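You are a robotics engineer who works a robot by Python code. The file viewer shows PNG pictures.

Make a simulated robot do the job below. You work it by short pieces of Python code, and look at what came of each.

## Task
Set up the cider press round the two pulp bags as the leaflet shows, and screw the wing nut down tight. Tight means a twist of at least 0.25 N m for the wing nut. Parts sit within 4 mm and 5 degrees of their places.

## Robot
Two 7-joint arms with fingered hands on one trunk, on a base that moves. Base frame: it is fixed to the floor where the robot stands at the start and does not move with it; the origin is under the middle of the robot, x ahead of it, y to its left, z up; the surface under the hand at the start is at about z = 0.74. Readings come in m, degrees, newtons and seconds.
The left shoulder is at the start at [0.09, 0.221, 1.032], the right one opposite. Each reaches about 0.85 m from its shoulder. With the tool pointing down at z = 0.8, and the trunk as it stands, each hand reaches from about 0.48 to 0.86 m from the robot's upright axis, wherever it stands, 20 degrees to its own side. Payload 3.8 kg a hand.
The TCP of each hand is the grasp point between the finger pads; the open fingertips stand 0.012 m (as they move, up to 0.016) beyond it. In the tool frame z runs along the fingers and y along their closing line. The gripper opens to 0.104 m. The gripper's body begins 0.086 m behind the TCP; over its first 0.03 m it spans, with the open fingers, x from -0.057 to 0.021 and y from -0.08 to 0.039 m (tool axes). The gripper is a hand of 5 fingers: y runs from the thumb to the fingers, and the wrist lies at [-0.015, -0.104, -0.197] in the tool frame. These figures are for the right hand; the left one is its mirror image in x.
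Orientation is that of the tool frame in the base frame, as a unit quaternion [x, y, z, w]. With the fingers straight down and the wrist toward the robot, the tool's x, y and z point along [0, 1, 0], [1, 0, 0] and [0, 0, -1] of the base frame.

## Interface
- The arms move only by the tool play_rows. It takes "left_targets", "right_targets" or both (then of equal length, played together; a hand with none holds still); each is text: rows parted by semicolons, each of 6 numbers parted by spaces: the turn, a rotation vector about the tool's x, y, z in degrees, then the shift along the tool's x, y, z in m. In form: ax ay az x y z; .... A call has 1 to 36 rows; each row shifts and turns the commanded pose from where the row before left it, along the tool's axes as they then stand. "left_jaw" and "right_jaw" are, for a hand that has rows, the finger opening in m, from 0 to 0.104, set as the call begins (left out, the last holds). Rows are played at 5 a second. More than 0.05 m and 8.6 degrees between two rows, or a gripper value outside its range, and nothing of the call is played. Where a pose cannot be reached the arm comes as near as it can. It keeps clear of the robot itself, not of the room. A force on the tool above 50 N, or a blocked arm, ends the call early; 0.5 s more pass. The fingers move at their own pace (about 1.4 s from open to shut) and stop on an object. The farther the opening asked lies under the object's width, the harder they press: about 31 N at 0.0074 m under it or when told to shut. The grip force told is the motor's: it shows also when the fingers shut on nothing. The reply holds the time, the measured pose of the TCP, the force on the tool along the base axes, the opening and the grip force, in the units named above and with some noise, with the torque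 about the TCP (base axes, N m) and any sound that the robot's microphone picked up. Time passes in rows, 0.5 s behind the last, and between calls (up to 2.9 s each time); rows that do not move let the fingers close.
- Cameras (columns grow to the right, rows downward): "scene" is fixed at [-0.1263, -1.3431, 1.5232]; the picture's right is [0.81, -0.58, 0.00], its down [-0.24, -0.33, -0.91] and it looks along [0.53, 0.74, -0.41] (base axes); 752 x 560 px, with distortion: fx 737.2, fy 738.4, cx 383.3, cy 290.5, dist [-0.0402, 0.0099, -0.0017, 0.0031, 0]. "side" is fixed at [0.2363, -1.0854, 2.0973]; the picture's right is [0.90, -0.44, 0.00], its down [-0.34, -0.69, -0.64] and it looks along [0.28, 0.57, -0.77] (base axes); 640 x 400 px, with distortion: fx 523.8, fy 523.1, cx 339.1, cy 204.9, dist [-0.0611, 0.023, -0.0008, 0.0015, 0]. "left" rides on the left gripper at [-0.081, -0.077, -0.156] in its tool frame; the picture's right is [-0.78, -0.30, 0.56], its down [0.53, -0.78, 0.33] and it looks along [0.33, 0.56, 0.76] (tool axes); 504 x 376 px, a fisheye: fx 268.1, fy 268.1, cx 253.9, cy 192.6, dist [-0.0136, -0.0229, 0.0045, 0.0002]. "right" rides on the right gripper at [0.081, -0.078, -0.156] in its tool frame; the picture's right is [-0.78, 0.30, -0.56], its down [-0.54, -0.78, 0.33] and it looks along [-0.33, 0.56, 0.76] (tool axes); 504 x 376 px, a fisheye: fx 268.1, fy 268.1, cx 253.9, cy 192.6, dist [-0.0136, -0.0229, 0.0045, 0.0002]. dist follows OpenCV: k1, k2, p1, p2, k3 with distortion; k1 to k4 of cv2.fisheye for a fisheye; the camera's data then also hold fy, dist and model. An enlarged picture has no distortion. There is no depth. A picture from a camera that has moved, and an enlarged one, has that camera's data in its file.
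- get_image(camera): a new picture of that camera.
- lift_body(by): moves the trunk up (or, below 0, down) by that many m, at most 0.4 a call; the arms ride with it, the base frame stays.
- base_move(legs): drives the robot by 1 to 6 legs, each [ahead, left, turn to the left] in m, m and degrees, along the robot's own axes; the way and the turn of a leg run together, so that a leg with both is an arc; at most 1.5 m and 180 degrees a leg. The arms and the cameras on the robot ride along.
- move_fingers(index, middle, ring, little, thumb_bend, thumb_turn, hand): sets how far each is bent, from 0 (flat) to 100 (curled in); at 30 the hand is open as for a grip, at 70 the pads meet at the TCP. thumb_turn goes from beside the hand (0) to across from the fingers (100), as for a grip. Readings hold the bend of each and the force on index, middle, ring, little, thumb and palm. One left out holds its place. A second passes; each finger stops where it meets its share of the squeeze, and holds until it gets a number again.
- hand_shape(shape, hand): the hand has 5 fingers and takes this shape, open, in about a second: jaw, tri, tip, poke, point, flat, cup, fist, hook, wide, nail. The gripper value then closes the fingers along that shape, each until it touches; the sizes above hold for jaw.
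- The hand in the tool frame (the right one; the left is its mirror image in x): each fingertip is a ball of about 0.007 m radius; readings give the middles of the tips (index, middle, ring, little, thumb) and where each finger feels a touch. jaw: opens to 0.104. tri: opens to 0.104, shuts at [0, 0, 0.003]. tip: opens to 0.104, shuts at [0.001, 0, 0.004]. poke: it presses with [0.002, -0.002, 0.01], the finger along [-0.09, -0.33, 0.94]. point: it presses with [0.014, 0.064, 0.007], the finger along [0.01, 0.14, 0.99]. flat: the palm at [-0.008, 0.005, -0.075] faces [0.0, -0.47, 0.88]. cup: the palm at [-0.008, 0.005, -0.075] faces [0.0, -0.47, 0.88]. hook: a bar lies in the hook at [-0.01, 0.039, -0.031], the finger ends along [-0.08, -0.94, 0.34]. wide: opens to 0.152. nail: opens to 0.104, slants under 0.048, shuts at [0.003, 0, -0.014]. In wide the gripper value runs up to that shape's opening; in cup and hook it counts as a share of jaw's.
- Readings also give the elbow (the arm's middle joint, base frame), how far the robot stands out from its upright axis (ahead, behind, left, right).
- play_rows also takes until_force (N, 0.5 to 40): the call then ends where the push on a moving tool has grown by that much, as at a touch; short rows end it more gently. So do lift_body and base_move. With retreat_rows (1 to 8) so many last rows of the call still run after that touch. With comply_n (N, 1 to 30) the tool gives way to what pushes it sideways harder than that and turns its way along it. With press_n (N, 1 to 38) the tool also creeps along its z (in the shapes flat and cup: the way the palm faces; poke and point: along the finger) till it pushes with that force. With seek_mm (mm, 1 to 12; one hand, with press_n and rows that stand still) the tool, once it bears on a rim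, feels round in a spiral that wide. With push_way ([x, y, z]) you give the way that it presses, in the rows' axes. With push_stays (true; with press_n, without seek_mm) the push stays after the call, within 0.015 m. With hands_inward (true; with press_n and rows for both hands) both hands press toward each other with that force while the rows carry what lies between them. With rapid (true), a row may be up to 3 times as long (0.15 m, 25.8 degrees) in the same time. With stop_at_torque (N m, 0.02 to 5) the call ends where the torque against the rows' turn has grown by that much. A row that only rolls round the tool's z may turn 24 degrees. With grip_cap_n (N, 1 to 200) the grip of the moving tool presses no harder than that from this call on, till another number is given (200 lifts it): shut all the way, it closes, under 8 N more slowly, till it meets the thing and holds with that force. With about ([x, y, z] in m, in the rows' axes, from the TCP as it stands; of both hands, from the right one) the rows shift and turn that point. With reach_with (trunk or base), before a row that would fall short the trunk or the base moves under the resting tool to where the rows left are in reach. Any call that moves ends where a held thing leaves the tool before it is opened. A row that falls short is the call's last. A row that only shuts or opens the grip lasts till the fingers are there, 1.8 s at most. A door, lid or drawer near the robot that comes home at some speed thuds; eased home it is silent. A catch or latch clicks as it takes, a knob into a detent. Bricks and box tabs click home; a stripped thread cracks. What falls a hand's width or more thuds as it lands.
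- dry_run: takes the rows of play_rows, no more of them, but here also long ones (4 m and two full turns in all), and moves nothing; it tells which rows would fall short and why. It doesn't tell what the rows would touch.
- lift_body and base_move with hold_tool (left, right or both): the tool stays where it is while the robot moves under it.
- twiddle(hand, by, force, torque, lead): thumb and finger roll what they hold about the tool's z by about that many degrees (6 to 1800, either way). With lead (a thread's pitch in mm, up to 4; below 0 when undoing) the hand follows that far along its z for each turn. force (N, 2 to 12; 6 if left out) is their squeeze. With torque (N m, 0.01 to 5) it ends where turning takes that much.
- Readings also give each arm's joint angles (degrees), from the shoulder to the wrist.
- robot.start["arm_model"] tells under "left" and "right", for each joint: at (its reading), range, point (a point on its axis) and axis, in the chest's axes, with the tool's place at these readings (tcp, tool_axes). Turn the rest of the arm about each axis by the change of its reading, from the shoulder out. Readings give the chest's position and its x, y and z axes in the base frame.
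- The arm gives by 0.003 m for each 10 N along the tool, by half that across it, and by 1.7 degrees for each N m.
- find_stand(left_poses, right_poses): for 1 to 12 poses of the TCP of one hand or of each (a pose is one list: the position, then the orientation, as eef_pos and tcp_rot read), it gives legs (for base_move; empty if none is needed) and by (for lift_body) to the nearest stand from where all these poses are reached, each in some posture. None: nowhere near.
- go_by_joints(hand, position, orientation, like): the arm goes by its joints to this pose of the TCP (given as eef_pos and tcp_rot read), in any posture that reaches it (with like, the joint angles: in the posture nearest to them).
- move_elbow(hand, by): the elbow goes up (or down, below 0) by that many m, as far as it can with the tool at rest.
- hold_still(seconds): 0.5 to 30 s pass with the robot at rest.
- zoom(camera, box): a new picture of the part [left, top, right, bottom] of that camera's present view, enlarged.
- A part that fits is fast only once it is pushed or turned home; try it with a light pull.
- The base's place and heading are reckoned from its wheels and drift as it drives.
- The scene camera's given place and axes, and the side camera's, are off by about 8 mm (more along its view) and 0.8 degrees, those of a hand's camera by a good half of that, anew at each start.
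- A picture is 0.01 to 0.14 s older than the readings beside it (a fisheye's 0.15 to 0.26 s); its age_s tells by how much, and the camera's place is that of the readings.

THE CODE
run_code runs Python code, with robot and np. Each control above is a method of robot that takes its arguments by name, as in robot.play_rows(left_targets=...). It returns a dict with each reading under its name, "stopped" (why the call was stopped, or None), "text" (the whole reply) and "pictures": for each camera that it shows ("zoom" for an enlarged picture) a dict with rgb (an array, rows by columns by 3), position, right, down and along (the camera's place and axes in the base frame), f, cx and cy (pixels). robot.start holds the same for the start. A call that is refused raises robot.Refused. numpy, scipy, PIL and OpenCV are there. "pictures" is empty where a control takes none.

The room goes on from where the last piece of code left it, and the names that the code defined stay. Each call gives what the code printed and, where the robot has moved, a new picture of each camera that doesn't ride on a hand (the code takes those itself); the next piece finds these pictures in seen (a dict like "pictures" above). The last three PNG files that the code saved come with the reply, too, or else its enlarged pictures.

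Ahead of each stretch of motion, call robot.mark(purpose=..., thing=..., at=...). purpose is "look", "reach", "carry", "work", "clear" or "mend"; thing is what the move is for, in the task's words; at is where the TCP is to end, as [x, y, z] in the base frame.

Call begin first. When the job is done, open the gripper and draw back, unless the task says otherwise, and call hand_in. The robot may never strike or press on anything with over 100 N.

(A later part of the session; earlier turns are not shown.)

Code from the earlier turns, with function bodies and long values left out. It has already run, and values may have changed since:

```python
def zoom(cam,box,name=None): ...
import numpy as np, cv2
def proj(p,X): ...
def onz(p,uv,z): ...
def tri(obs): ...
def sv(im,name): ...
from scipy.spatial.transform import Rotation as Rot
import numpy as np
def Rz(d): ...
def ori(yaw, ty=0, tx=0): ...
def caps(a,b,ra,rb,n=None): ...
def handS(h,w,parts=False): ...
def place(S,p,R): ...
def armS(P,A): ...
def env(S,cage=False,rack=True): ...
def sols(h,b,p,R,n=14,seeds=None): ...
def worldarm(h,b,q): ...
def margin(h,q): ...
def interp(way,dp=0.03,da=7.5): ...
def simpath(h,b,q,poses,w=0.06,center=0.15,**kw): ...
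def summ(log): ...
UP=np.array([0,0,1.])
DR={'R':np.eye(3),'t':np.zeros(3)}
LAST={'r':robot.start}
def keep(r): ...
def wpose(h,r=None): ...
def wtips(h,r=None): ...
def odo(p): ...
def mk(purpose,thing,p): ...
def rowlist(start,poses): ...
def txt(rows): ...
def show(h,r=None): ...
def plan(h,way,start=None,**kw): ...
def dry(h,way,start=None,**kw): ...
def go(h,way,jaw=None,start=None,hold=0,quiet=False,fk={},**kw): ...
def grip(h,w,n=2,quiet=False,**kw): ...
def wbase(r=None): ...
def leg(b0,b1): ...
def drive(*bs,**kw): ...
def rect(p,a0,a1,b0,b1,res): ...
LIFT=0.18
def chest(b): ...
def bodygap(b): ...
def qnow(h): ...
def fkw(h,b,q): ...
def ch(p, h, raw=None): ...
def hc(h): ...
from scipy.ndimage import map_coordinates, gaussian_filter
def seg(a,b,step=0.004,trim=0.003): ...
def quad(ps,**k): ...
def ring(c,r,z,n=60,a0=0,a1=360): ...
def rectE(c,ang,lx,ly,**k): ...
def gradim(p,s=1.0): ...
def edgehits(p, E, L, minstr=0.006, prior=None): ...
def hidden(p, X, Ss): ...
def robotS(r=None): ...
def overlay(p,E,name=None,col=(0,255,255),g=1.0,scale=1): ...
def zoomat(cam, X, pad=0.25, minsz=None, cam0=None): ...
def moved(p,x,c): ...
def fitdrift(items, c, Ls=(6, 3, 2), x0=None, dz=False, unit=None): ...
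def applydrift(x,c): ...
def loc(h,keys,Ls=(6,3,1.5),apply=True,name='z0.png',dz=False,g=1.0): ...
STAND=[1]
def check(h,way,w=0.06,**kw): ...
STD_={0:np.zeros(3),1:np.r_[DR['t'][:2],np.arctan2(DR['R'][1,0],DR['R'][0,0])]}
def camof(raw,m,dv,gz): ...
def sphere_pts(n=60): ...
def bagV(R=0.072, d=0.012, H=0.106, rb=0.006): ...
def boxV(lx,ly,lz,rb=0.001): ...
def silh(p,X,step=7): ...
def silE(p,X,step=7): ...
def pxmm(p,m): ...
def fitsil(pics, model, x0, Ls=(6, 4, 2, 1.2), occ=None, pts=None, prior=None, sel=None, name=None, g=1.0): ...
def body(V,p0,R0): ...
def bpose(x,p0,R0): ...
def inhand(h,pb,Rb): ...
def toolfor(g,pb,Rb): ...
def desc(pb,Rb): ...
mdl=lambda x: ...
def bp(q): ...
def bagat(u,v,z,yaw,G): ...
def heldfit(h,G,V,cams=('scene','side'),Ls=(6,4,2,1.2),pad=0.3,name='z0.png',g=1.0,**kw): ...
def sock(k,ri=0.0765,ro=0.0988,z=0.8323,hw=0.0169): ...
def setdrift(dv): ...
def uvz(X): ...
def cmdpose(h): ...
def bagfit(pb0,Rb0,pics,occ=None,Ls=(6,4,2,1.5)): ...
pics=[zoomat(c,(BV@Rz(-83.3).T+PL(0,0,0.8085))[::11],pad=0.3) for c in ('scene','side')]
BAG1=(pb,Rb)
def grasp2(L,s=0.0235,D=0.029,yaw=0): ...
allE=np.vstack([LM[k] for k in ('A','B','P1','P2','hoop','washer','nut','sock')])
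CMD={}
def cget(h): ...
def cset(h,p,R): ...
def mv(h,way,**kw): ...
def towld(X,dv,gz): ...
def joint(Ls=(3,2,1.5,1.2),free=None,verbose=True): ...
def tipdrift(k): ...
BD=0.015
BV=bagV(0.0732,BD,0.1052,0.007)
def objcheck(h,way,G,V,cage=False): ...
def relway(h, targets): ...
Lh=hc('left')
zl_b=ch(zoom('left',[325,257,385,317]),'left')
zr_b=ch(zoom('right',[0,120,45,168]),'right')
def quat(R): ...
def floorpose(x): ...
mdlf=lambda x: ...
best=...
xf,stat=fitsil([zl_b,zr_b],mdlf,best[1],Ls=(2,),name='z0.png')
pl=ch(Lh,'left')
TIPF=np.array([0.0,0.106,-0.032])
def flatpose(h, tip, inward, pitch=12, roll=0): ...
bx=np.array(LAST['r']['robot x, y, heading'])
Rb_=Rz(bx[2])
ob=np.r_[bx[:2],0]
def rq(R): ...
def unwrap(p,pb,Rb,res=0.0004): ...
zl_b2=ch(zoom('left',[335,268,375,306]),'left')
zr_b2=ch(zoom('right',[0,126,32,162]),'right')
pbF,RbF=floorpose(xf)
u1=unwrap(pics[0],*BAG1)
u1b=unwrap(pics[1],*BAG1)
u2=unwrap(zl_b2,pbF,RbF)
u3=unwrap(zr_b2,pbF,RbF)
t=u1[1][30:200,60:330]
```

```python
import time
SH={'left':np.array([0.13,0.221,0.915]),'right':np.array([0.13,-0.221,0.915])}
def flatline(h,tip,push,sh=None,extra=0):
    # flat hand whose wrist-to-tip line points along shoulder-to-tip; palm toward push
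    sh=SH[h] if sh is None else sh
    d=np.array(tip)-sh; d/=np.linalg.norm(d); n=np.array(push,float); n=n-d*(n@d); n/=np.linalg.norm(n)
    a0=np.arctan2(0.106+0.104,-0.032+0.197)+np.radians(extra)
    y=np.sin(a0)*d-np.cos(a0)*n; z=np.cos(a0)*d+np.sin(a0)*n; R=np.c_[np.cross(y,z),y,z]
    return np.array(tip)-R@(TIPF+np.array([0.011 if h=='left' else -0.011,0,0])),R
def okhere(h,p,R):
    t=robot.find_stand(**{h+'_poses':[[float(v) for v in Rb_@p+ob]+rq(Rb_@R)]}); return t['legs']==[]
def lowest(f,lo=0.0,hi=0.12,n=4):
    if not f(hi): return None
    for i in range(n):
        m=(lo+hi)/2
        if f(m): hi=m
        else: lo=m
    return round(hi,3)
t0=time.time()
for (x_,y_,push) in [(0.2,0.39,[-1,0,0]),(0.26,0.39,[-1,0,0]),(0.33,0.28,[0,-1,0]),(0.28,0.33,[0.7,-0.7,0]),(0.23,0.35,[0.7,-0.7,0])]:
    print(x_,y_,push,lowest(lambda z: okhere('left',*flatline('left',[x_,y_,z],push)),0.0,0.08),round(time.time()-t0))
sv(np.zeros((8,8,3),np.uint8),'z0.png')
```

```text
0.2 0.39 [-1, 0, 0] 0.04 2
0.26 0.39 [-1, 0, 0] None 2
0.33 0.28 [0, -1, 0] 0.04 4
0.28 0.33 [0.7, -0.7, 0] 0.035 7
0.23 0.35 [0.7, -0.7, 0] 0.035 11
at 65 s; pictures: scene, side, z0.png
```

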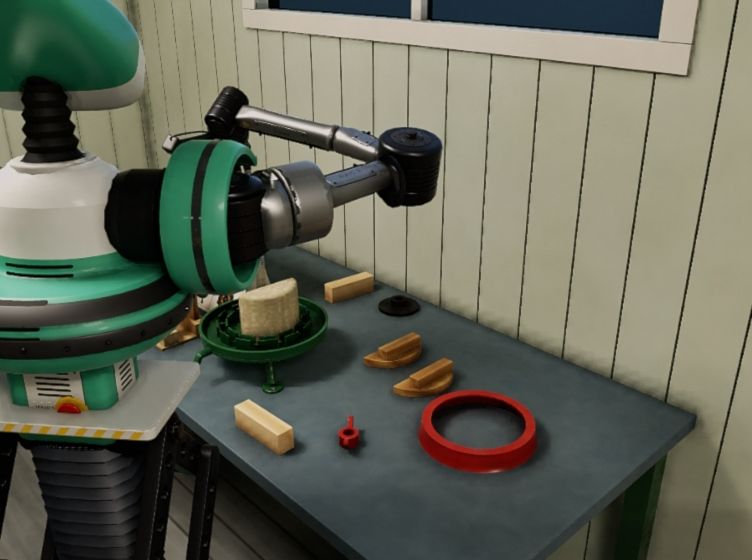

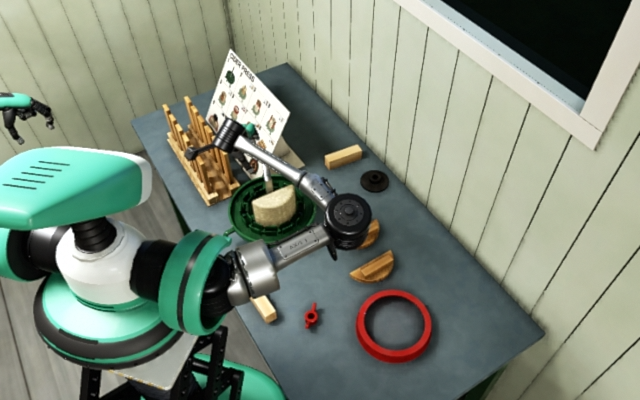

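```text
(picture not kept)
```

```python
for (x_,y_,push) in [(0.33,-0.33,[0,1,0]),(0.31,-0.30,[0,1,0]),(0.33,-0.22,[0,1,0]),(0.30,-0.32,[0.4,0.9,0])]:
    print('push',x_,y_,push,lowest(lambda z: okhere('right',*flatline('right',[x_,y_,z],push)),0.0,0.08))
for (x_,y_,yaw,tx) in [(0.32,-0.22,-90,14),(0.32,-0.28,-90,14),(0.27,-0.33,-90,14),(0.32,-0.22,0,0),(0.32,-0.22,0,10),(0.29,-0.3,-45,0),(0.29,-0.3,-45,10),(0.32,-0.2,90,14)]:
    print('grip',x_,y_,yaw,tx,lowest(lambda z: okhere('right',np.array([x_,y_,z]),ori(yaw,0,tx)),0.06,0.14))
sv(np.zeros((8,8,3),np.uint8),'z0.png')
```

```text
push 0.33 -0.33 [0, 1, 0] 0.05
push 0.31 -0.3 [0, 1, 0] 0.04
push 0.33 -0.22 [0, 1, 0] 0.04
push 0.3 -0.32 [0.4, 0.9, 0] 0.04
grip 0.32 -0.22 -90 14 None
grip 0.32 -0.28 -90 14 0.09
grip 0.27 -0.33 -90 14 0.085
grip 0.32 -0.22 0 0 0.095
grip 0.32 -0.22 0 10 0.085
grip 0.29 -0.3 -45 0 0.095
grip 0.29 -0.3 -45 10 0.085
grip 0.32 -0.2 90 14 0.1
at 65 s; pictures: scene, side, z0.png
```

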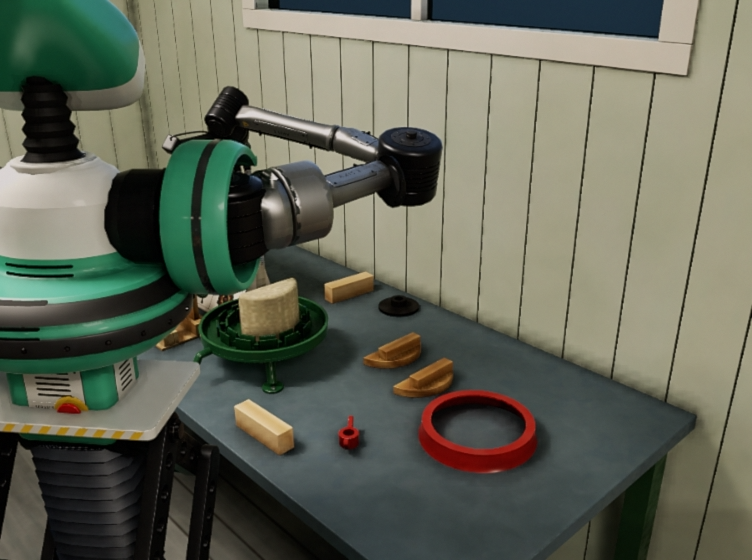

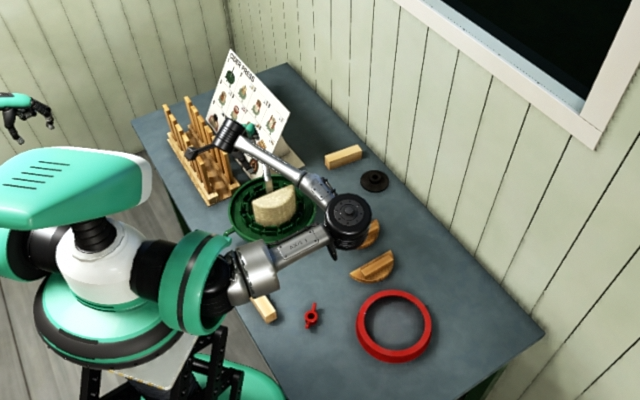

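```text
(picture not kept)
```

```python
BAGF=np.array([0.018,0.191,0.0]); AX=15.0
hd=113.0; bF=np.r_[(BAGF-Rz(hd)@[0.322,-0.255,0])[:2],hd]; print(bF,bodygap(np.r_[bF,-0.125]))
mk('mend','pulp bag',BAGF+[0.06,0.016,0.1])
CMD['right']=None; CMD['left']=None
r=drive(bF); STAND[0]=3; STD_[3]=STD_[2].copy(); show('right'); show('left')
Rh_=hc('right'); Lh=hc('left')
Ef=silE(ch(Rh_,'right'),mdlf(np.r_[xf[:3],0.0]),step=3)[0]
sv(overlay(ch(Rh_,'right'),np.vstack([allE,Ef]),scale=2),'r0.png'); sv(Lh,'l0.png')
```

```text
[ -0.0909  -0.205  113.    ] 0.14657955399445458
[[0.1799, 0.198, 65.14]] None [ -0.0972  -0.2007 112.9558]
right t=68.4 stop: None p [-0.1923  0.262   1.1129] yaw 145.9 z [ 0.115  0.231 -0.966] F [0.6, 0.3, 0.3] M [-0.01, 0.03, -0.01] w 0.0683 g 0.0 [0.0, 0.0, 0.1, 0.1, 0.0, 0.1] q [96.7, 51.0, -80.3, 124.5, -117.0, 77.5, -142.0] 
left t=68.4 stop: None p [-0.6581 -0.0599  1.1605] yaw 87.1 z [ 0.139 -0.007 -0.99 ] F [-0.6, -1.1, 0.0] M [-0.02, -0.02, 0.01] w 0.0665 g 0.1 [0.0, 0.0, 0.1, 0.0, 0.0, 0.0] q [82.0, 109.3, -61.2, 105.8, 121.3, -75.9, -24.1]
at 68 s; pictures: scene, side, r0.png, l0.png
```

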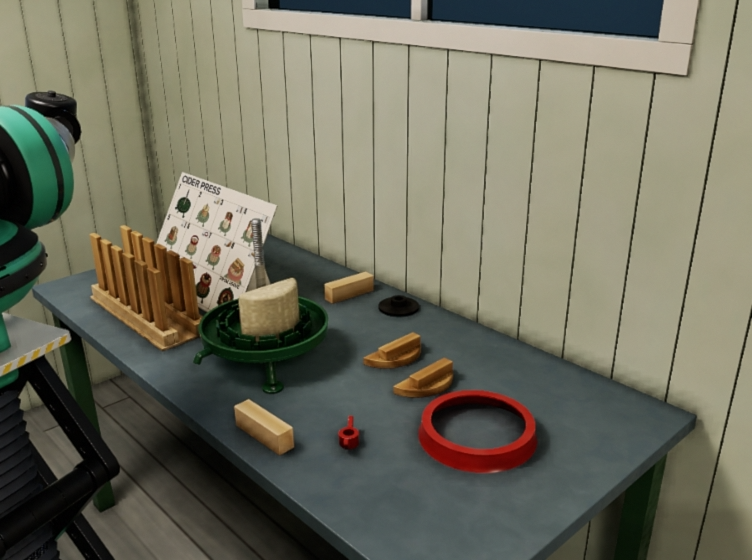

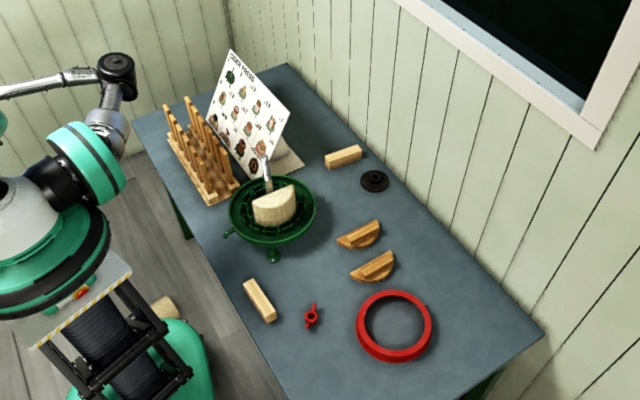

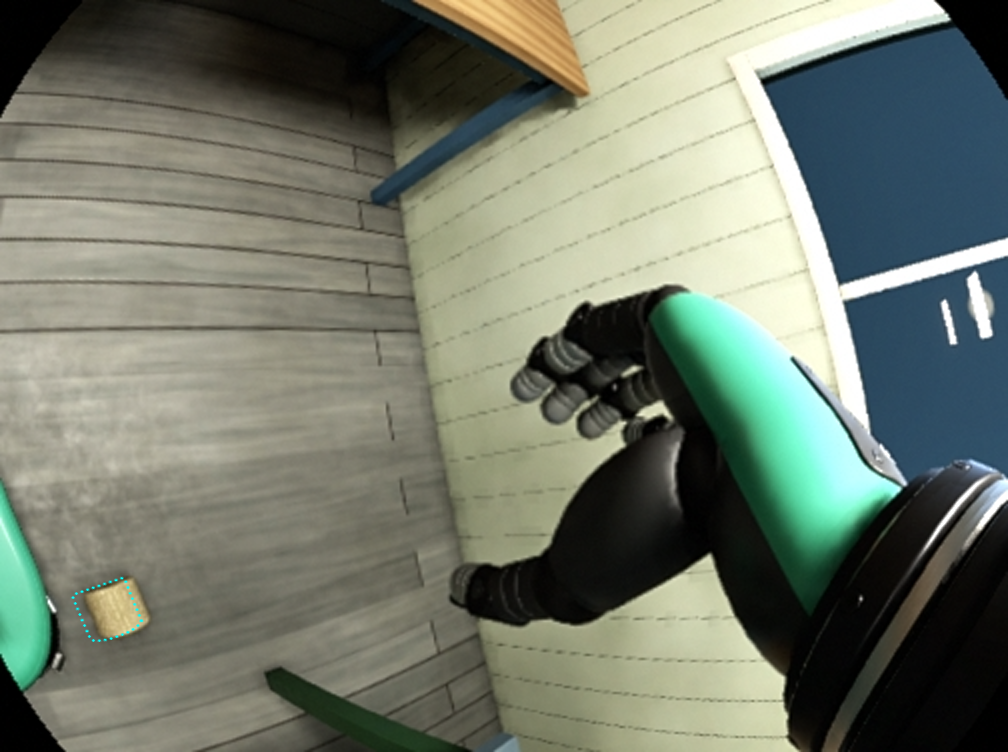

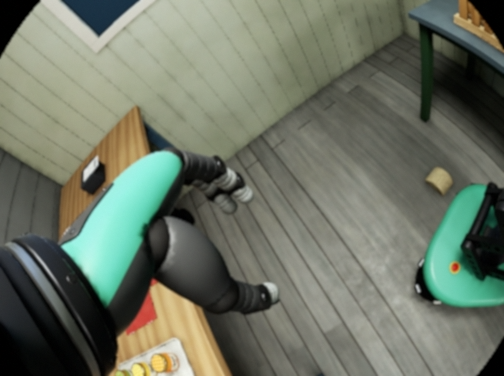

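```python
pl=ch(Lh,'left')
for uv in [(140,105),(190,290),(232,370),(130,375)]: print('other table',onz(pl,uv,0.74))
zr_b=ch(zoom('right',[35,280,85,328]),'right'); zl_b=ch(zoom('left',[417,160,460,202]),'left')
X,e=tri([(ch(Rh_,'right'),(58,304)),(pl,(439,181))]); print(X,e)
xf,stat=fitsil([zl_b,zr_b],mdlf,[X[0],X[1],np.radians(15),0.0],Ls=(15,10,6,3,2),name='z0.png'); print(xf,np.degrees(xf[2]),stat)
print('rel',Rz(-wbase()[2])@(np.r_[xf[:2],0]-np.r_[wbase()[:2],0]),np.degrees(xf[2])+180-wbase()[2])
print(LAST['r']['right_elbow'],LAST['r']['left_elbow'])
```

```text
other table [-1.1209  1.1843  0.74  ]
other table [-1.0194  0.1065  0.74  ]
other table [-0.9716 -0.142   0.74  ]
other table [-1.3749 -0.0866  0.74  ]
[0.0136 0.217  0.0292] [0.0019, 0.0019]
[ 0.0201  0.2213  0.2548 -0.0073] 14.598357792472894 [(116, 0.23), (99, 1.36)]
rel [ 0.3429 -0.2726  0.    ] 81.64256959814153
[0.2088, 0.1762, 1.2496] [-0.5487, -0.4353, 1.2632]
at 68 s; pictures: z0.png
```

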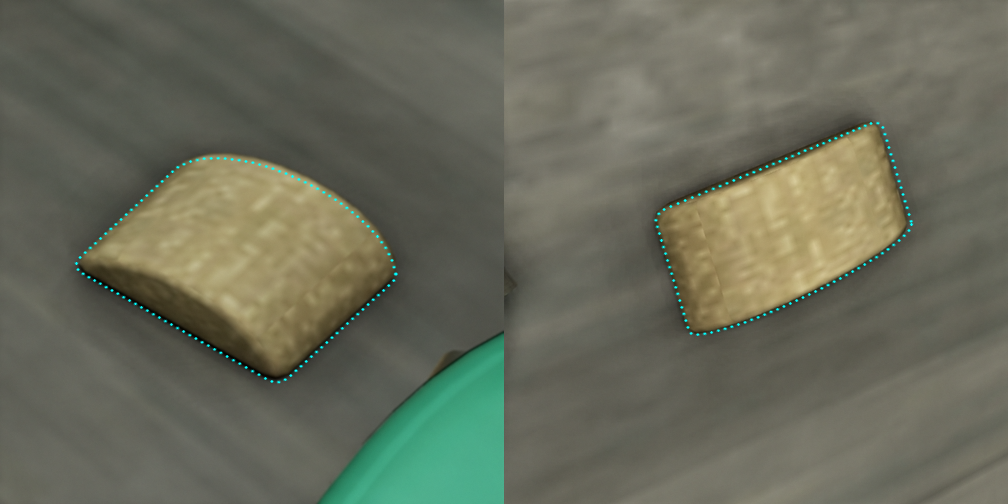

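```python
r=keep(robot.hand_shape(shape='flat',hand='right')); print(r['right_fingertips'],r['right_bend'])
TF=np.array(r['right_fingertips']); W_=np.array([-0.015,-0.104,-0.197]); print(np.linalg.norm(TF-W_,axis=1))
TIPF=np.array([0,TF[1,1],TF[1,2]])
def rel(x,y,z): b=wbase(); return np.r_[b[:2],0]+Rz(b[2])@[x,y,z]
def flatline(h,tip,push,sh,extra=0):
    d=np.array(tip)-sh; d/=np.linalg.norm(d); n=np.array(push,float); n=n-d*(n@d); n/=np.linalg.norm(n)
    a0=np.arctan2(TF[1,1]+0.104,TF[1,2]+0.197)+np.radians(extra)
    y=np.sin(a0)*d-np.cos(a0)*n; z=np.cos(a0)*d+np.sin(a0)*n; R=np.c_[np.cross(y,z),y,z]
    return np.array(tip)-R@TF[1],R
PUSH=-Rz(14.6)[:,0]
pL,RL=flatline('right',rel(0.305,-0.315,0.04),PUSH,rel(0.13,-0.221,0.915))
hang=(pL+0.46*UP+Rz(113)@[0.0,0,0],RL)
way=[(rel(0.47,-0.2,0.85),Rot.from_rotvec(0.5*Rot.from_matrix(RL@wpose('right')[1].T).as_rotvec()).as_matrix()@wpose('right')[1]),hang]
check('right',way); dry('right',way)
lg=simpath('right',np.r_[wbase(),LIFT],qnow('right'),plan('right',way)[1])
for l_ in lg[::3]: print(np.round(np.degrees(l_[4])),np.round(l_[5],2),l_[2],round(l_[3],3),round(l_[0],4))
```

```text
[[0.0118, 0.0936, -0.022], [-0.0104, 0.1041, -0.0172], [-0.0319, 0.0925, -0.0181], [-0.0544, 0.0717, -0.0318], [0.0459, 0.0526, -0.0458]] [2.0, 2.0, 5.0, 5.0, 33.0, 11.0]
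[0.2653 0.2751 0.2663 0.2444 0.226 ]
arm err 0.000 marg 13 clear rack 0.089 @19/20 end [  25.   49.  -84.   79. -151.   28.  -21.] [0.25 0.06 1.03]
hand {'spindle': 0.434, 'base': 0.305, 'leaflet': 0.384, 'rack': 0.226, 'wall': 0.82, 'table': 0.113} 20 rows
10 every row is in reach
right fingertips at the last pose, as now bent (base frame): [[0.074, 0.216, 0.516], [0.083, 0.197, 0.502], [0.08, 0.173, 0.506], [0.083, 0.147, 0.525], [0.057, 0.236, 0.568]]
[  97.   51.  -82.  124. -118.   77. -139.] [0.21 0.18 1.25] rack 0.27 0.0
[  89.   57.  -87.  125. -127.   73. -119.] [0.23 0.17 1.22] rack 0.232 0.0
[  79.   60.  -91.  121. -134.   67. -100.] [0.25 0.16 1.19] rack 0.2 0.0
[  69.   61.  -92.  112. -138.   60.  -82.] [0.26 0.14 1.16] rack 0.172 0.0
[  55.   61.  -92.  108. -144.   53.  -59.] [0.27 0.12 1.13] rack 0.142 0.0
[  41.   58.  -90.   98. -150.   43.  -38.] [0.27 0.1  1.09] rack 0.11 0.0
[  27.   50.  -85.   82. -151.   29.  -22.] [0.25 0.07 1.04] rack 0.089 0.0
at 69 s; pictures: scene, side
```

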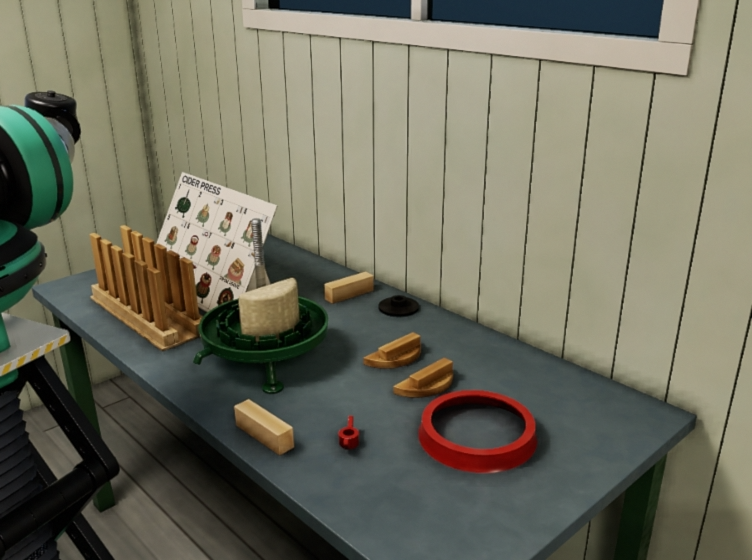

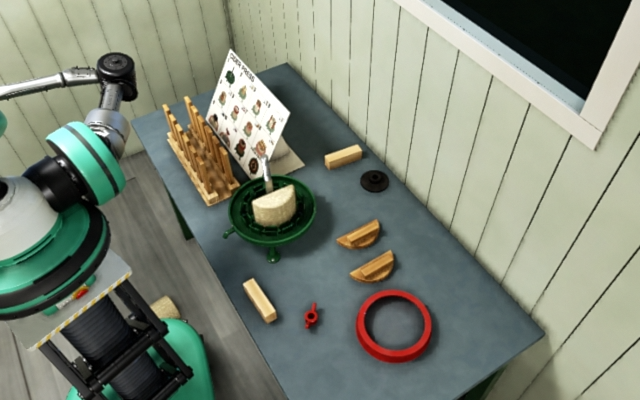

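```python
hang=(pL+0.42*UP+Rz(113)@[0.03,0.03,0],RL)
b=np.r_[wbase(),LIFT]; L_=[]
for q in sols('right',b,*hang,n=60):
    P,A=worldarm('right',b,q); e=Rz(-b[2])@(P[3]-np.r_[b[:2],0]); L_.append((np.round(e,2),np.round(np.degrees(q)),margin('right',q)))
for l_ in sorted(L_,key=lambda t:t[0][0])[:25]: print(l_)
```

```text
(array([ 0.02, -0.22,  0.94]), array([ -3.,  -0.,   7.,  62.,  12., -44.,  83.]), np.float64(22.792011813626495))
(array([ 0.02, -0.23,  0.94]), array([ -3.,   2.,   3.,  62.,  13., -44.,  86.]), np.float64(24.9881189214338))
(array([ 0.03, -0.19,  0.94]), array([ -1.,  -8.,  19.,  62.,   6., -45.,  73.]), np.float64(15.187959582083197))
(array([ 0.03, -0.2 ,  0.94]), array([ -2.,  -5.,  15.,  62.,   8., -45.,  77.]), np.float64(17.840963344132703))
(array([ 0.03, -0.19,  0.94]), array([ -1.,  -9.,  21.,  62.,   5., -45.,  72.]), np.float64(14.110331978207173))
(array([ 0.03, -0.27,  0.94]), array([  -2.,   11.,  -10.,   62., -161.,   41.,  -83.]), np.float64(2.923856210968153))
(array([ 0.04, -0.18,  0.94]), array([ -0., -10.,  22.,  62.,   5., -45.,  71.]), np.float64(13.335402531472994))
(array([ 0.06, -0.34,  0.96]), array([   7.,   28.,  -44.,   62., -150.,   34.,  -57.]), np.float64(14.134261952344088))
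(array([ 0.06, -0.34,  0.96]), array([  7.,  28., -43.,  62.,  30., -34., 122.]), np.float64(49.62057528609619))
(array([ 0.08, -0.35,  0.97]), array([  11.,   31.,  -54.,   62., -148.,   32.,  -50.]), np.float64(16.307175761418637))
(array([ 0.08, -0.35,  0.97]), array([ 11.,  31., -53.,  62.,  32., -32., 129.]), np.float64(42.66273452429153))
(array([ 0.08, -0.35,  0.97]), array([  12.,   31.,  -54.,   62., -148.,   32.,  -49.]), np.float64(16.375846555726575))
(array([ 0.09, -0.36,  0.98]), array([ 15.,  33., -63.,  62.,  34., -30., 136.]), np.float64(35.77934980063249))
(array([ 0.09, -0.36,  0.98]), array([  15.,   33.,  -63.,   62., -146.,   30.,  -44.]), np.float64(17.672240374565906))
(array([ 0.13, -0.37,  1.  ]), array([ 25.,  36., -81.,  62.,  35., -25., 150.]), np.float64(22.147160146804264))
(array([ 0.15, -0.37,  1.01]), array([  33.,   36.,  -95.,   62., -145.,   22.,  -19.]), np.float64(19.02885424914329))
(array([ 0.16, -0.37,  1.02]), array([  37.,   36., -103.,   62.,   34.,  -20.,  168.]), np.float64(3.806376900330085))
(array([ 0.17, -0.36,  1.02]), array([  41.,   35., -111.,   62., -148.,   19.,   -4.]), np.float64(16.26458593400863))
(array([ 0.17, -0.37,  1.02]), array([  39.,   35., -106.,   62., -147.,   20.,   -9.]), np.float64(17.291167731596964))
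(array([ 0.17, -0.37,  1.02]), array([  39.,   35., -106.,   62., -147.,   20.,   -9.]), np.float64(17.262484595489855))
(array([ 0.19, -0.36,  1.03]), array([  47.,   32., -122.,   62.,   28.,  -16., -170.]), np.float64(1.7188733853924585))
(array([ 0.19, -0.36,  1.03]), array([  47.,   32., -122.,   62.,   28.,  -16., -170.]), np.float64(1.7188733853924585))
(array([ 0.19, -0.36,  1.03]), array([  47.,   32., -122.,   62.,   28.,  -16., -170.]), np.float64(1.7188733853924585))
(array([ 0.19, -0.36,  1.03]), array([  47.,   32., -123.,   62.,   28.,  -16., -170.]), np.float64(1.797911593421098))
(array([ 0.2 , -0.35,  1.03]), array([  48.,   32., -124.,   62.,   27.,  -16., -168.]), np.float64(4.096444326635826))
at 69 s; pictures: none, as the robot has not moved
```

```python
def jcheck(h,q1,w=0.06,**kw):
    b=np.r_[wbase(),LIFT]; q0=qnow(h); D=[]
    for t in np.linspace(0,1,25):
        q=q0+(q1-q0)*t; P,A=worldarm(h,b,q); p,R=fkw(h,b,q); D.append(env(np.vstack([armS(P,A),place(handS(h,w),p,R)]),**kw))
    out={k:round(float(min(d_[k] for d_ in D)),3) for k in D[0]}; print(out); return min(out.values())
def gbj(h,p,R,like):
    r=keep(robot.go_by_joints(hand=h,position=odo(p),orientation=[float(x) for x in Rot.from_matrix(DR['R'].T@R).as_quat()],like=[float(x) for x in like])); CMD[h]=None; show(h); return r
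like=np.array([3,20,-28,62,-156,38,-72.])
if jcheck('right',np.radians(like))>0.05:
    mk('mend','pulp bag',pL)
    r=gbj('right',*hang,like); print(r['right_elbow'])
    Rh_=hc('right'); sv(Rh_,'r0.png')
```

```text
{'spindle': 0.257, 'base': 0.168, 'leaflet': 0.341, 'rack': 0.13, 'wall': 0.654, 'table': 0.124}
right t=72.8 stop: None p [-0.0483  0.1941  0.5216] yaw 26.2 z [-0.716 -0.033 -0.698] F [-0.7, -0.3, -0.1] M [-0.03, -0.01, 0.01] w 0.0958 g 0.0 [0.0, 0.1, 0.0, 0.0, 0.1, 0.0] q [1.4, 22.0, -30.1, 62.1, -154.0, 37.1, -66.9] 
[0.1818, -0.0451, 0.9549]
at 73 s; pictures: scene, side, r0.png
```

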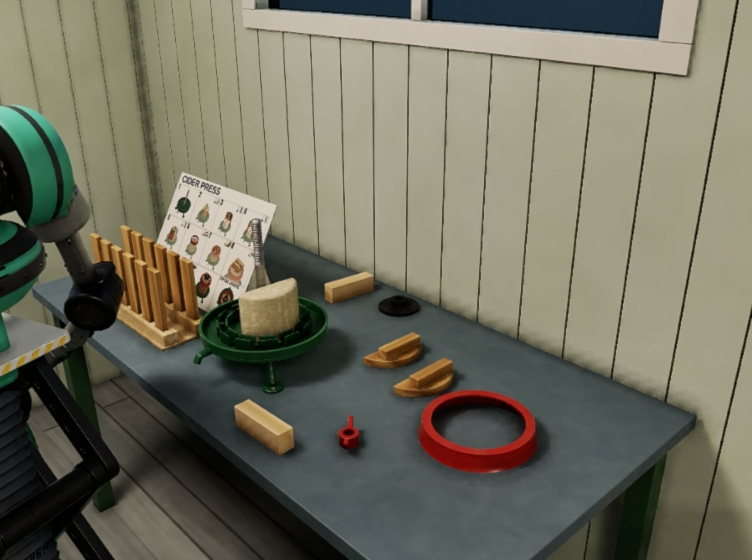

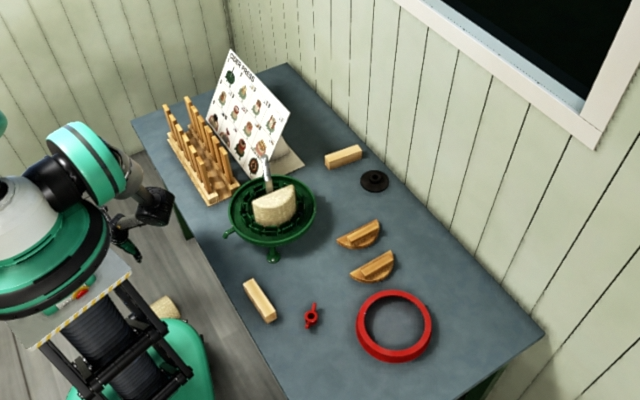

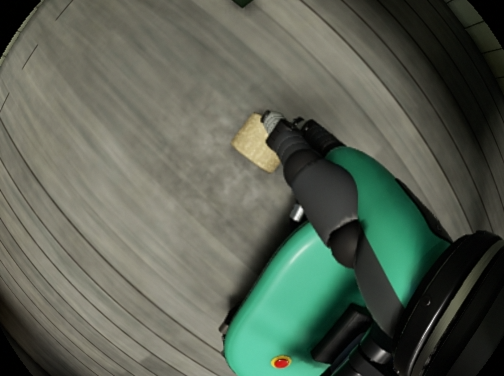

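```python
pr=ch(Rh_,'right')
def torel(X): b=wbase(); return Rz(-b[2])@(np.array(X)-np.r_[b[:2],0])
for uv,z in [((292,215),0.07),((302,203),0.07),((296,230),0.2),((260,272),0.2),((225,335),0.2),((219,330),0.07)]: print(uv,z,np.round(torel(onz(pr,uv,z)),3))
zr_c=ch(zoom('right',[222,100,300,182]),'right')
def fitfloor(pics,x0,z=None,Ls=(10,6,3,2),name='z0.png'):
    x,stat=fitsil(pics,mdlf,x0,Ls=Ls,name=name,occ=None,prior=(lambda x: np.array([(x[3]-z)*2e4])) if z is not None else None); print(x,np.degrees(x[2]),stat,'rel',np.round(torel([x[0],x[1],0]),4)); return x
xf=fitfloor([zr_c],np.r_[xf[:3],0],z=0.0)
x_=fitfloor([zr_c,zl_b],xf,name=None)
```

```text
(292, 215) 0.07 [ 0.204 -0.148  0.07 ]
(302, 203) 0.07 [ 0.197 -0.186  0.07 ]
(296, 230) 0.2 [ 0.217 -0.148  0.2  ]
(260, 272) 0.2 [ 0.236 -0.032  0.2  ]
(225, 335) 0.2 [0.222 0.166 0.2  ]
(219, 330) 0.07 [0.205 0.266 0.07 ]
[0.0151 0.2231 0.2546 0.    ] 14.5871579673044 [(128, 0.37)] rel [ 0.3469 -0.268   0.    ]
[0.0156 0.2215 0.2557 0.0023] 14.647787196373045 [(130, 0.51), (96, 0.4)] rel [ 0.3453 -0.2679  0.    ]
at 73 s; pictures: z0.png
```

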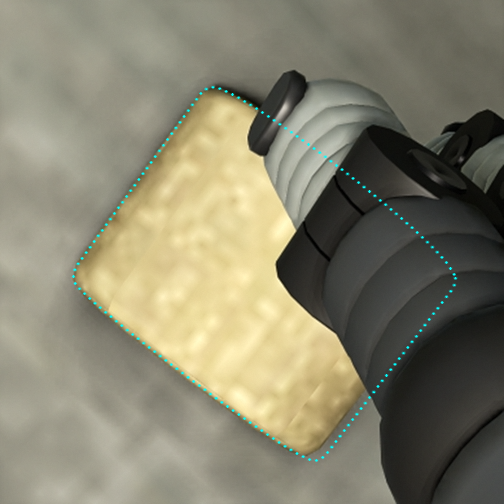

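```python
hd=97.0; bF=np.r_[(np.r_[xf[:2],0]-Rz(hd)@[0.325,-0.243,0])[:2],hd]
r=drive(bF); STAND[0]=4; STD_[4]=STD_[2].copy(); CMD['right']=None; CMD['left']=None
r=keep(robot.lift_body(by=-0.16)); show('right'); print(r['right_elbow'],r['chest position'],r['chest axes'],r['trunk travel left (down, up)'])
if r['right_elbow'][0]<0.13 and not r['stopped']:
    r=keep(robot.lift_body(by=r['trunk travel left (down, up)'][0])); show('right'); show('left'); print(r['right_elbow'],r['chest position'],r['chest axes'],r['trunk travel left (down, up)'])
Rh_=hc('right'); sv(Rh_,'r0.png')
```

```text
[[0.0925, 0.0681, -15.86]] None [-0.1883 -0.1261 97.1558]
right t=77.3 stop: None p [-0.0343  0.2364  0.3636] yaw 11.0 z [-0.702  0.168 -0.692] F [0.6, 0.3, -0.4] M [0.03, 0.04, 0.03] w 0.0958 g 0.0 [0.1, 0.0, 0.1, 0.1, 0.0, 0.0] q [6.8, 33.7, -41.6, 75.7, -157.6, 34.8, -48.5] 
[0.1691, -0.0212, 0.8028] [-0.1917, -0.0925, 1.0688] [[-0.1149, 0.9624, -0.2462], [-0.9929, -0.1186, -0.0001], [-0.0293, 0.2444, 0.9692]] [-0.147, 0.31]
at 77 s; pictures: scene, side, r0.png
```

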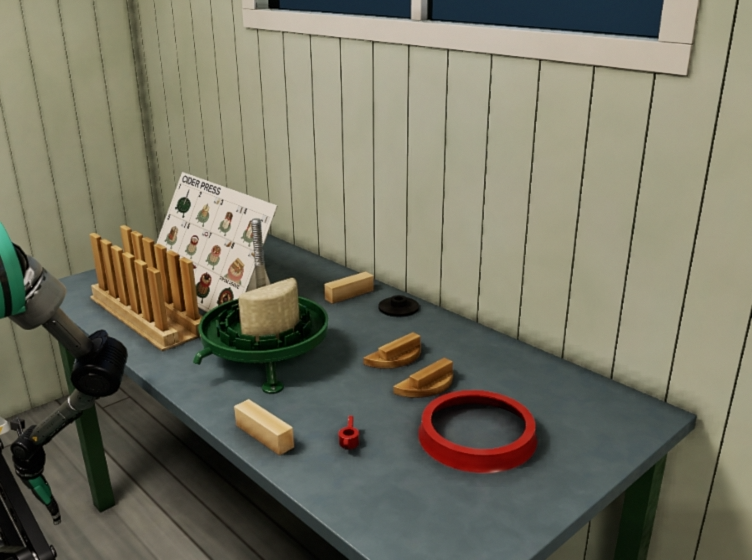

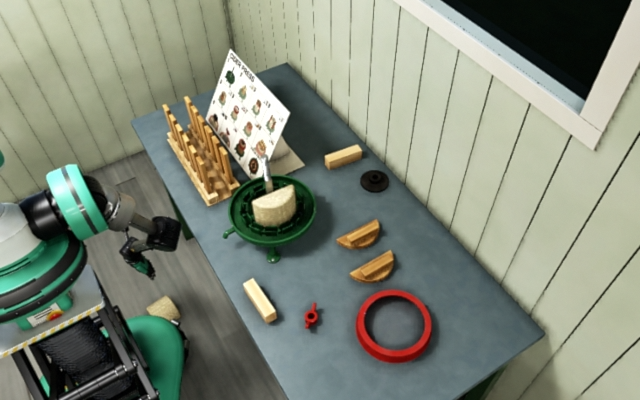

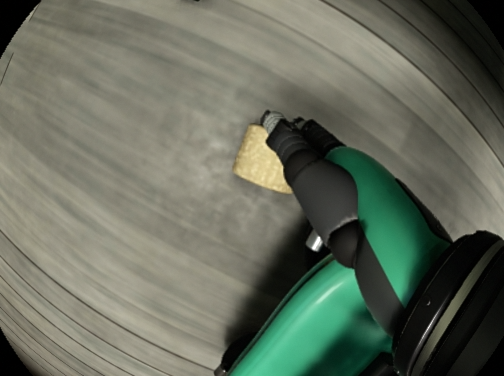

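```python
def chest(b=None):
    r=LAST['r']; return DR['R']@np.array(r['chest position'])+DR['t'],DR['R']@np.array(r['chest axes']).T
chest_now=chest
zr_c=ch(zoom('right',[220,105,320,205]),'right'); 
x,stat=fitsil([zr_c],mdlf,xf,Ls=(12,6,3,2),name='z0.png',occ=place(handS('right',0.1,True)['palm'],*wpose('right')),prior=lambda x: np.array([(x[3]-0.001)*2e4])); xf=x; print(xf,np.degrees(xf[2]),stat,torel([xf[0],xf[1],0]))
AXv=Rz(np.degrees(xf[2]))[:,0]; PUSH=-AXv; topc=np.r_[xf[:2],0]+0.0526*AXv
shL=rel(0.135,-0.221,0.905)
pL,RL=flatline('right',topc+0.025*AXv+0.038*UP,PUSH,shL)
hang=(pL+0.235*UP,RL); b=np.r_[wbase(),LIFT]; L_=[]
for q in sols('right',b,*hang,n=60):
    P,A=worldarm('right',b,q)
    if q[5]<0: L_.append((np.round(P[3],2),np.round(np.degrees(q)),margin('right',q)))
for l_ in sorted(L_,key=lambda t:t[0][0])[:12]: print(l_)
```

```text
[0.0154 0.2227 0.2614 0.001 ] 14.978325724904774 [(133, 0.37)] [ 0.3208 -0.2454  0.    ]
(array([-0.07,  0.16,  0.84]), array([ 59., -16., 138.,  64., -27., -36., -31.]), np.float64(7.073617808392755))
(array([-0.06,  0.16,  0.84]), array([ 60., -15., 139.,  64., -28., -36., -32.]), np.float64(7.546044132474515))
(array([-0.06,  0.17,  0.84]), array([ 61., -13., 144.,  64., -29., -35., -36.]), np.float64(2.8185732546006377))
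(array([-0.05,  0.17,  0.85]), array([ 62., -13., 145.,  64., -29., -34., -37.]), np.float64(1.7394709834843602))
(array([-0.05,  0.17,  0.85]), array([ 62., -13., 145.,  64., -29., -34., -37.]), np.float64(1.7188733853924585))
(array([ 0.01, -0.06,  0.77]), array([  2.,  -5.,  21.,  64.,  13., -44.,  51.]), np.float64(18.107135971064327))
(array([ 0.04, -0.06,  0.77]), array([  0.,   3.,   9.,  64.,  18., -42.,  62.]), np.float64(26.195688157103707))
(array([ 0.07, -0.06,  0.77]), array([ -0.,   9.,  -0.,  64.,  22., -40.,  70.]), np.float64(32.36919064290904))
(array([ 0.1 , -0.05,  0.78]), array([  1.,  17., -12.,  64.,  26., -37.,  80.]), np.float64(40.13066600310441))
(array([0.12, 0.17, 0.86]), array([  62.,   30., -145.,   64.,  -13.,  -15., -130.]), np.float64(1.7188733853924585))
(array([0.14, 0.16, 0.86]), array([  59.,   33., -137.,   64.,   -5.,  -14., -145.]), np.float64(9.988481835398069))
(array([ 0.15, -0.02,  0.8 ]), array([  7.,  30., -36.,  64.,  32., -31., 100.]), np.float64(53.073213723838705))
at 77 s; pictures: z0.png
```

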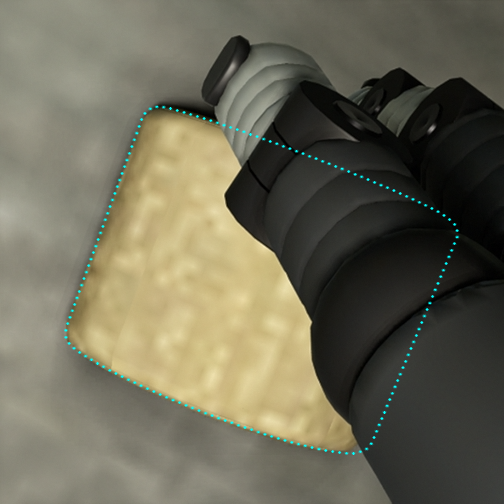

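```python
like=np.array([0,9,0,64,22,-40,70.])
if jcheck('right',np.radians(like),w=0.16)>0.012:
    r=gbj('right',*hang,like); print(r['right_elbow'])
    if r['right_elbow'][0]<0.12 and not r['stopped']:
        r=keep(robot.lift_body(by=r['trunk travel left (down, up)'][0])); show('right'); print(r['right_elbow'],r['chest position'],r['chest axes'],r['trunk travel left (down, up)']); print(wtips('right'))
Rh_=hc('right'); sv(Rh_,'r0.png')
```

```text
{'spindle': 0.266, 'base': 0.138, 'leaflet': 0.283, 'rack': 0.132, 'wall': 0.709, 'table': 0.034}
right t=81.6 stop: None p [0.0036 0.2181 0.3301] yaw 24.8 z [-0.673 -0.019 -0.74 ] F [0.7, -0.1, 0.4] M [-0.02, 0.01, -0.02] w 0.0958 g 0.1 [0.0, 0.0, 0.0, 0.0, 0.0, 0.0] q [-0.6, 9.3, -0.2, 64.9, 21.6, -40.1, 70.2] 
[0.0778, -0.0695, 0.7718]
right t=84.0 stop: None p [0.004  0.2193 0.1834] yaw 25.1 z [-0.672 -0.019 -0.74 ] F [0.9, -0.1, 0.2] M [0.03, 0.01, 0.0] w 0.0958 g 0.1 [0.0, 0.0, 0.1, 0.0, 0.0, 0.1] q [-1.0, 1.1, 10.7, 85.9, 18.9, -46.0, 61.8] 
[0.0411, -0.0805, 0.6084] [-0.2017, -0.0163, 0.8902] [[-0.102, 0.8538, -0.5105], [-0.9929, -0.1186, 0.0], [-0.0605, 0.5069, 0.8598]] [0.0, 0.456]
[[0.0846 0.2621 0.1433]
 [0.0934 0.2452 0.1282]
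 [0.0967 0.2205 0.132 ]
 [0.0958 0.1923 0.1515]
 [0.0649 0.2776 0.1901]]
at 84 s; pictures: scene, side, r0.png
```

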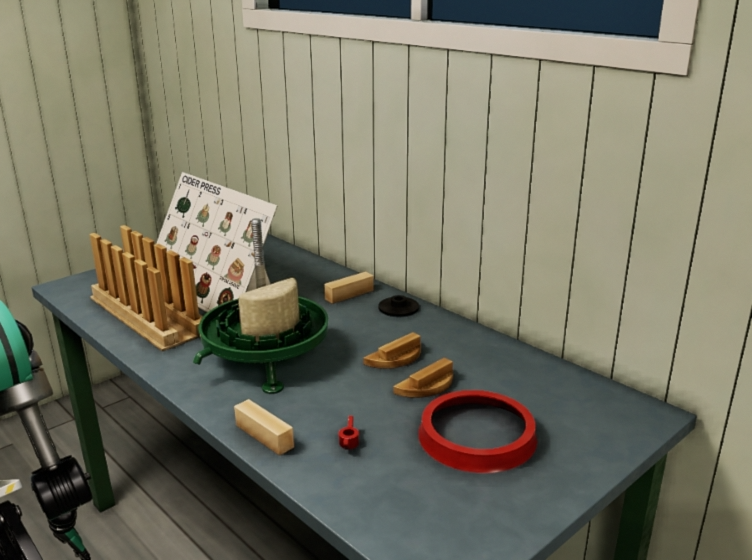

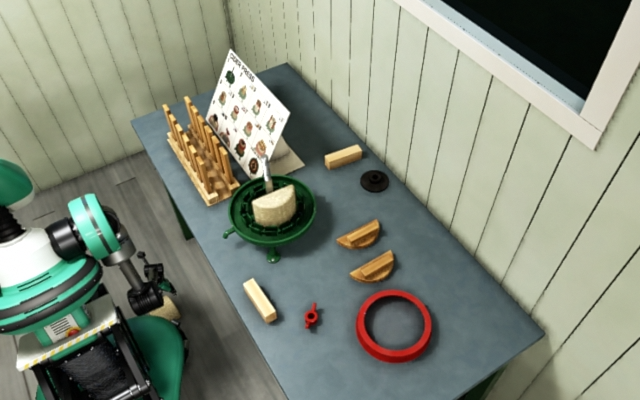

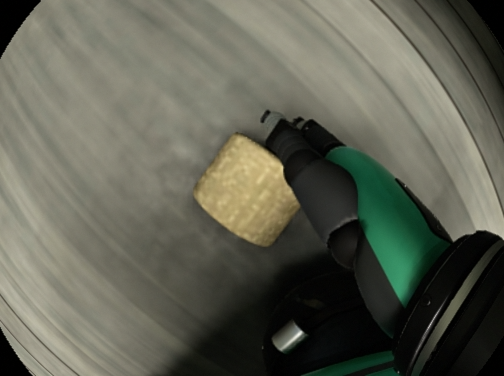

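```python
def flatS(h='right'):
    T=np.array(LAST['r'][h+'_fingertips']); S=handS(h,0.1,True)
    out=[S['palm'],S['flange'],caps([0.015,-0.025,-0.1],T[4],0.018,0.01)]+[caps([x_,0.03,-0.08],T[i],0.01,0.009) for i,x_ in enumerate((0.007,-0.011,-0.029,-0.048))]
    return place(np.vstack(out),*wpose(h))
zr_c=ch(zoom('right',[180,115,320,260]),'right')
xf,stat=fitsil([zr_c],mdlf,xf,Ls=(8,5,3,2),name='z0.png',occ=flatS(),prior=lambda x: np.array([(x[3]-0.001)*2e4])); print(xf,np.degrees(xf[2]),stat,torel([xf[0],xf[1],0]))
AXv=Rz(np.degrees(xf[2]))[:,0]; cen=np.r_[xf[:2],0]
def tipat(a,z,R=RL): return (cen+a*AXv+z*UP-R@TF[1],R)
def arc(th,dl):
    t=np.radians(th); a0,z0=0.104-dl,0.033
    return tipat(-0.0456-0.007*t+a0*np.cos(t)-z0*np.sin(t),0.008+a0*np.sin(t)+z0*np.cos(t))
way=[tipat(0.078,0.046),tipat(0.066,0.041)+(0.01,),tipat(0.0546,0.041)+(0.004,)]
print(np.round(([*(wtips('right')-wtips('right')[1])]@np.c_[AXv,np.cross(UP,AXv),UP]),3))
dry('right',way+[arc(th,0.008) for th in (15,30,45,60,75,88)])
```

```text
[0.016  0.2209 0.2641 0.001 ] 15.129042656905833 [(113, 0.3)] [ 0.319  -0.2458  0.    ]
[[-0.004  0.019  0.015]
 [ 0.     0.     0.   ]
 [-0.003 -0.025  0.004]
 [-0.012 -0.052  0.023]
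 [-0.019  0.039  0.062]]
10 right hand would fall short: row 9, 10 (row 9: the arm would meet the robot's body; short by 0.021 m and 0.0 degrees; no clear posture reaches the last pose from here; it does with the base 0.0 m ahead and 0.1 to the left; it does with the tool turned by [-21.0, -9.0, 19.0] degrees about the base axes; with reach_with the robot looks for a place from which the rows are in reach)
right fingertips at the last pose, as now bent (base frame): [[-0.067, 0.21, 0.121], [-0.058, 0.192, 0.107], [-0.055, 0.168, 0.11], [-0.056, 0.14, 0.13], [-0.086, 0.225, 0.168]]
at 84 s; pictures: scene, side, z0.png
```

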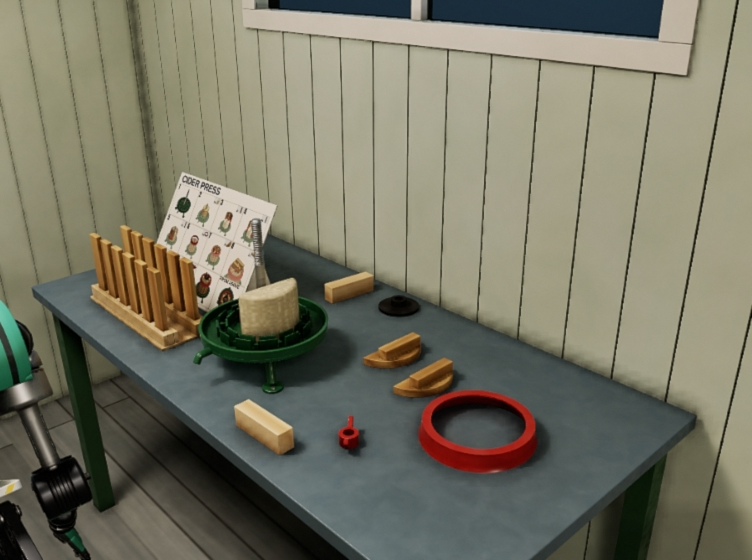

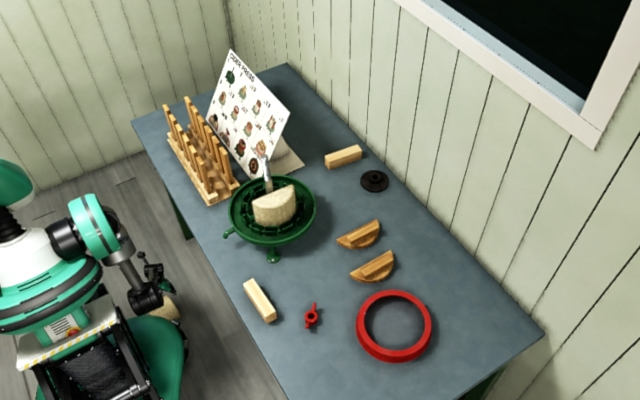

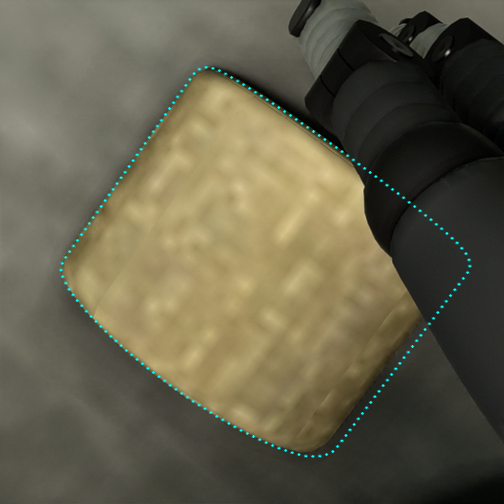

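```python
wristp=cen+0.06*AXv+0.035*UP+0.275*(np.cos(np.radians(20))*UP+np.sin(np.radians(20))*AXv)+Rz(wbase()[2])@[-0.005,0,0]
_,RL=flatline('right',cen+0.06*AXv+0.035*UP,-AXv,wristp)
B_=np.c_[AXv,np.cross(UP,AXv),UP]; print(np.round((TF-TF[1])@RL.T@B_,3))
def tipat(a,z): return (cen+a*AXv+z*UP-RL@TF[1],RL)
def arc(th,dl):
    t=np.radians(th); a0,z0=0.104-dl,0.029
    return tipat(-0.0456-0.007*t+a0*np.cos(t)-z0*np.sin(t),0.008+a0*np.sin(t)+z0*np.cos(t))
way=[tipat(0.08,0.044),tipat(0.068,0.037)+(0.01,),tipat(0.0556,0.037)+(0.004,)]
t=dry('right',way+[arc(th,0.008) for th in (15,30,45,60,75,88)])
if t.startswith('every'):
    mk('mend','pulp bag',way[-1][0])
    r=mv('right',way,hold=3,fk=dict(v=0.025)); print(r['right_elbow'],(wtips('right')-cen)@B_)
    zr_c=ch(zoom('right',[170,60,380,270]),'right'); overlay(zr_c,silE(zr_c,mdlf(xf))[0],'z0.png')
```

```text
[[ 0.001  0.022  0.012]
 [ 0.     0.     0.   ]
 [-0.003 -0.022  0.011]
 [ 0.002 -0.045  0.035]
 [ 0.008  0.055  0.059]]
11 right hand would fall short: row 4, 5 (row 4: the arm is stretched; short by 0.011 m and 1.0 degrees; another posture of the arm reaches the last pose; with reach_with the robot looks for a place from which the rows are in reach)
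right fingertips at the last pose, as now bent (base frame): [[-0.059, 0.215, 0.116], [-0.054, 0.193, 0.105], [-0.047, 0.171, 0.113], [-0.038, 0.151, 0.138], [-0.059, 0.243, 0.161]]
at 84 s; pictures: scene, side
```

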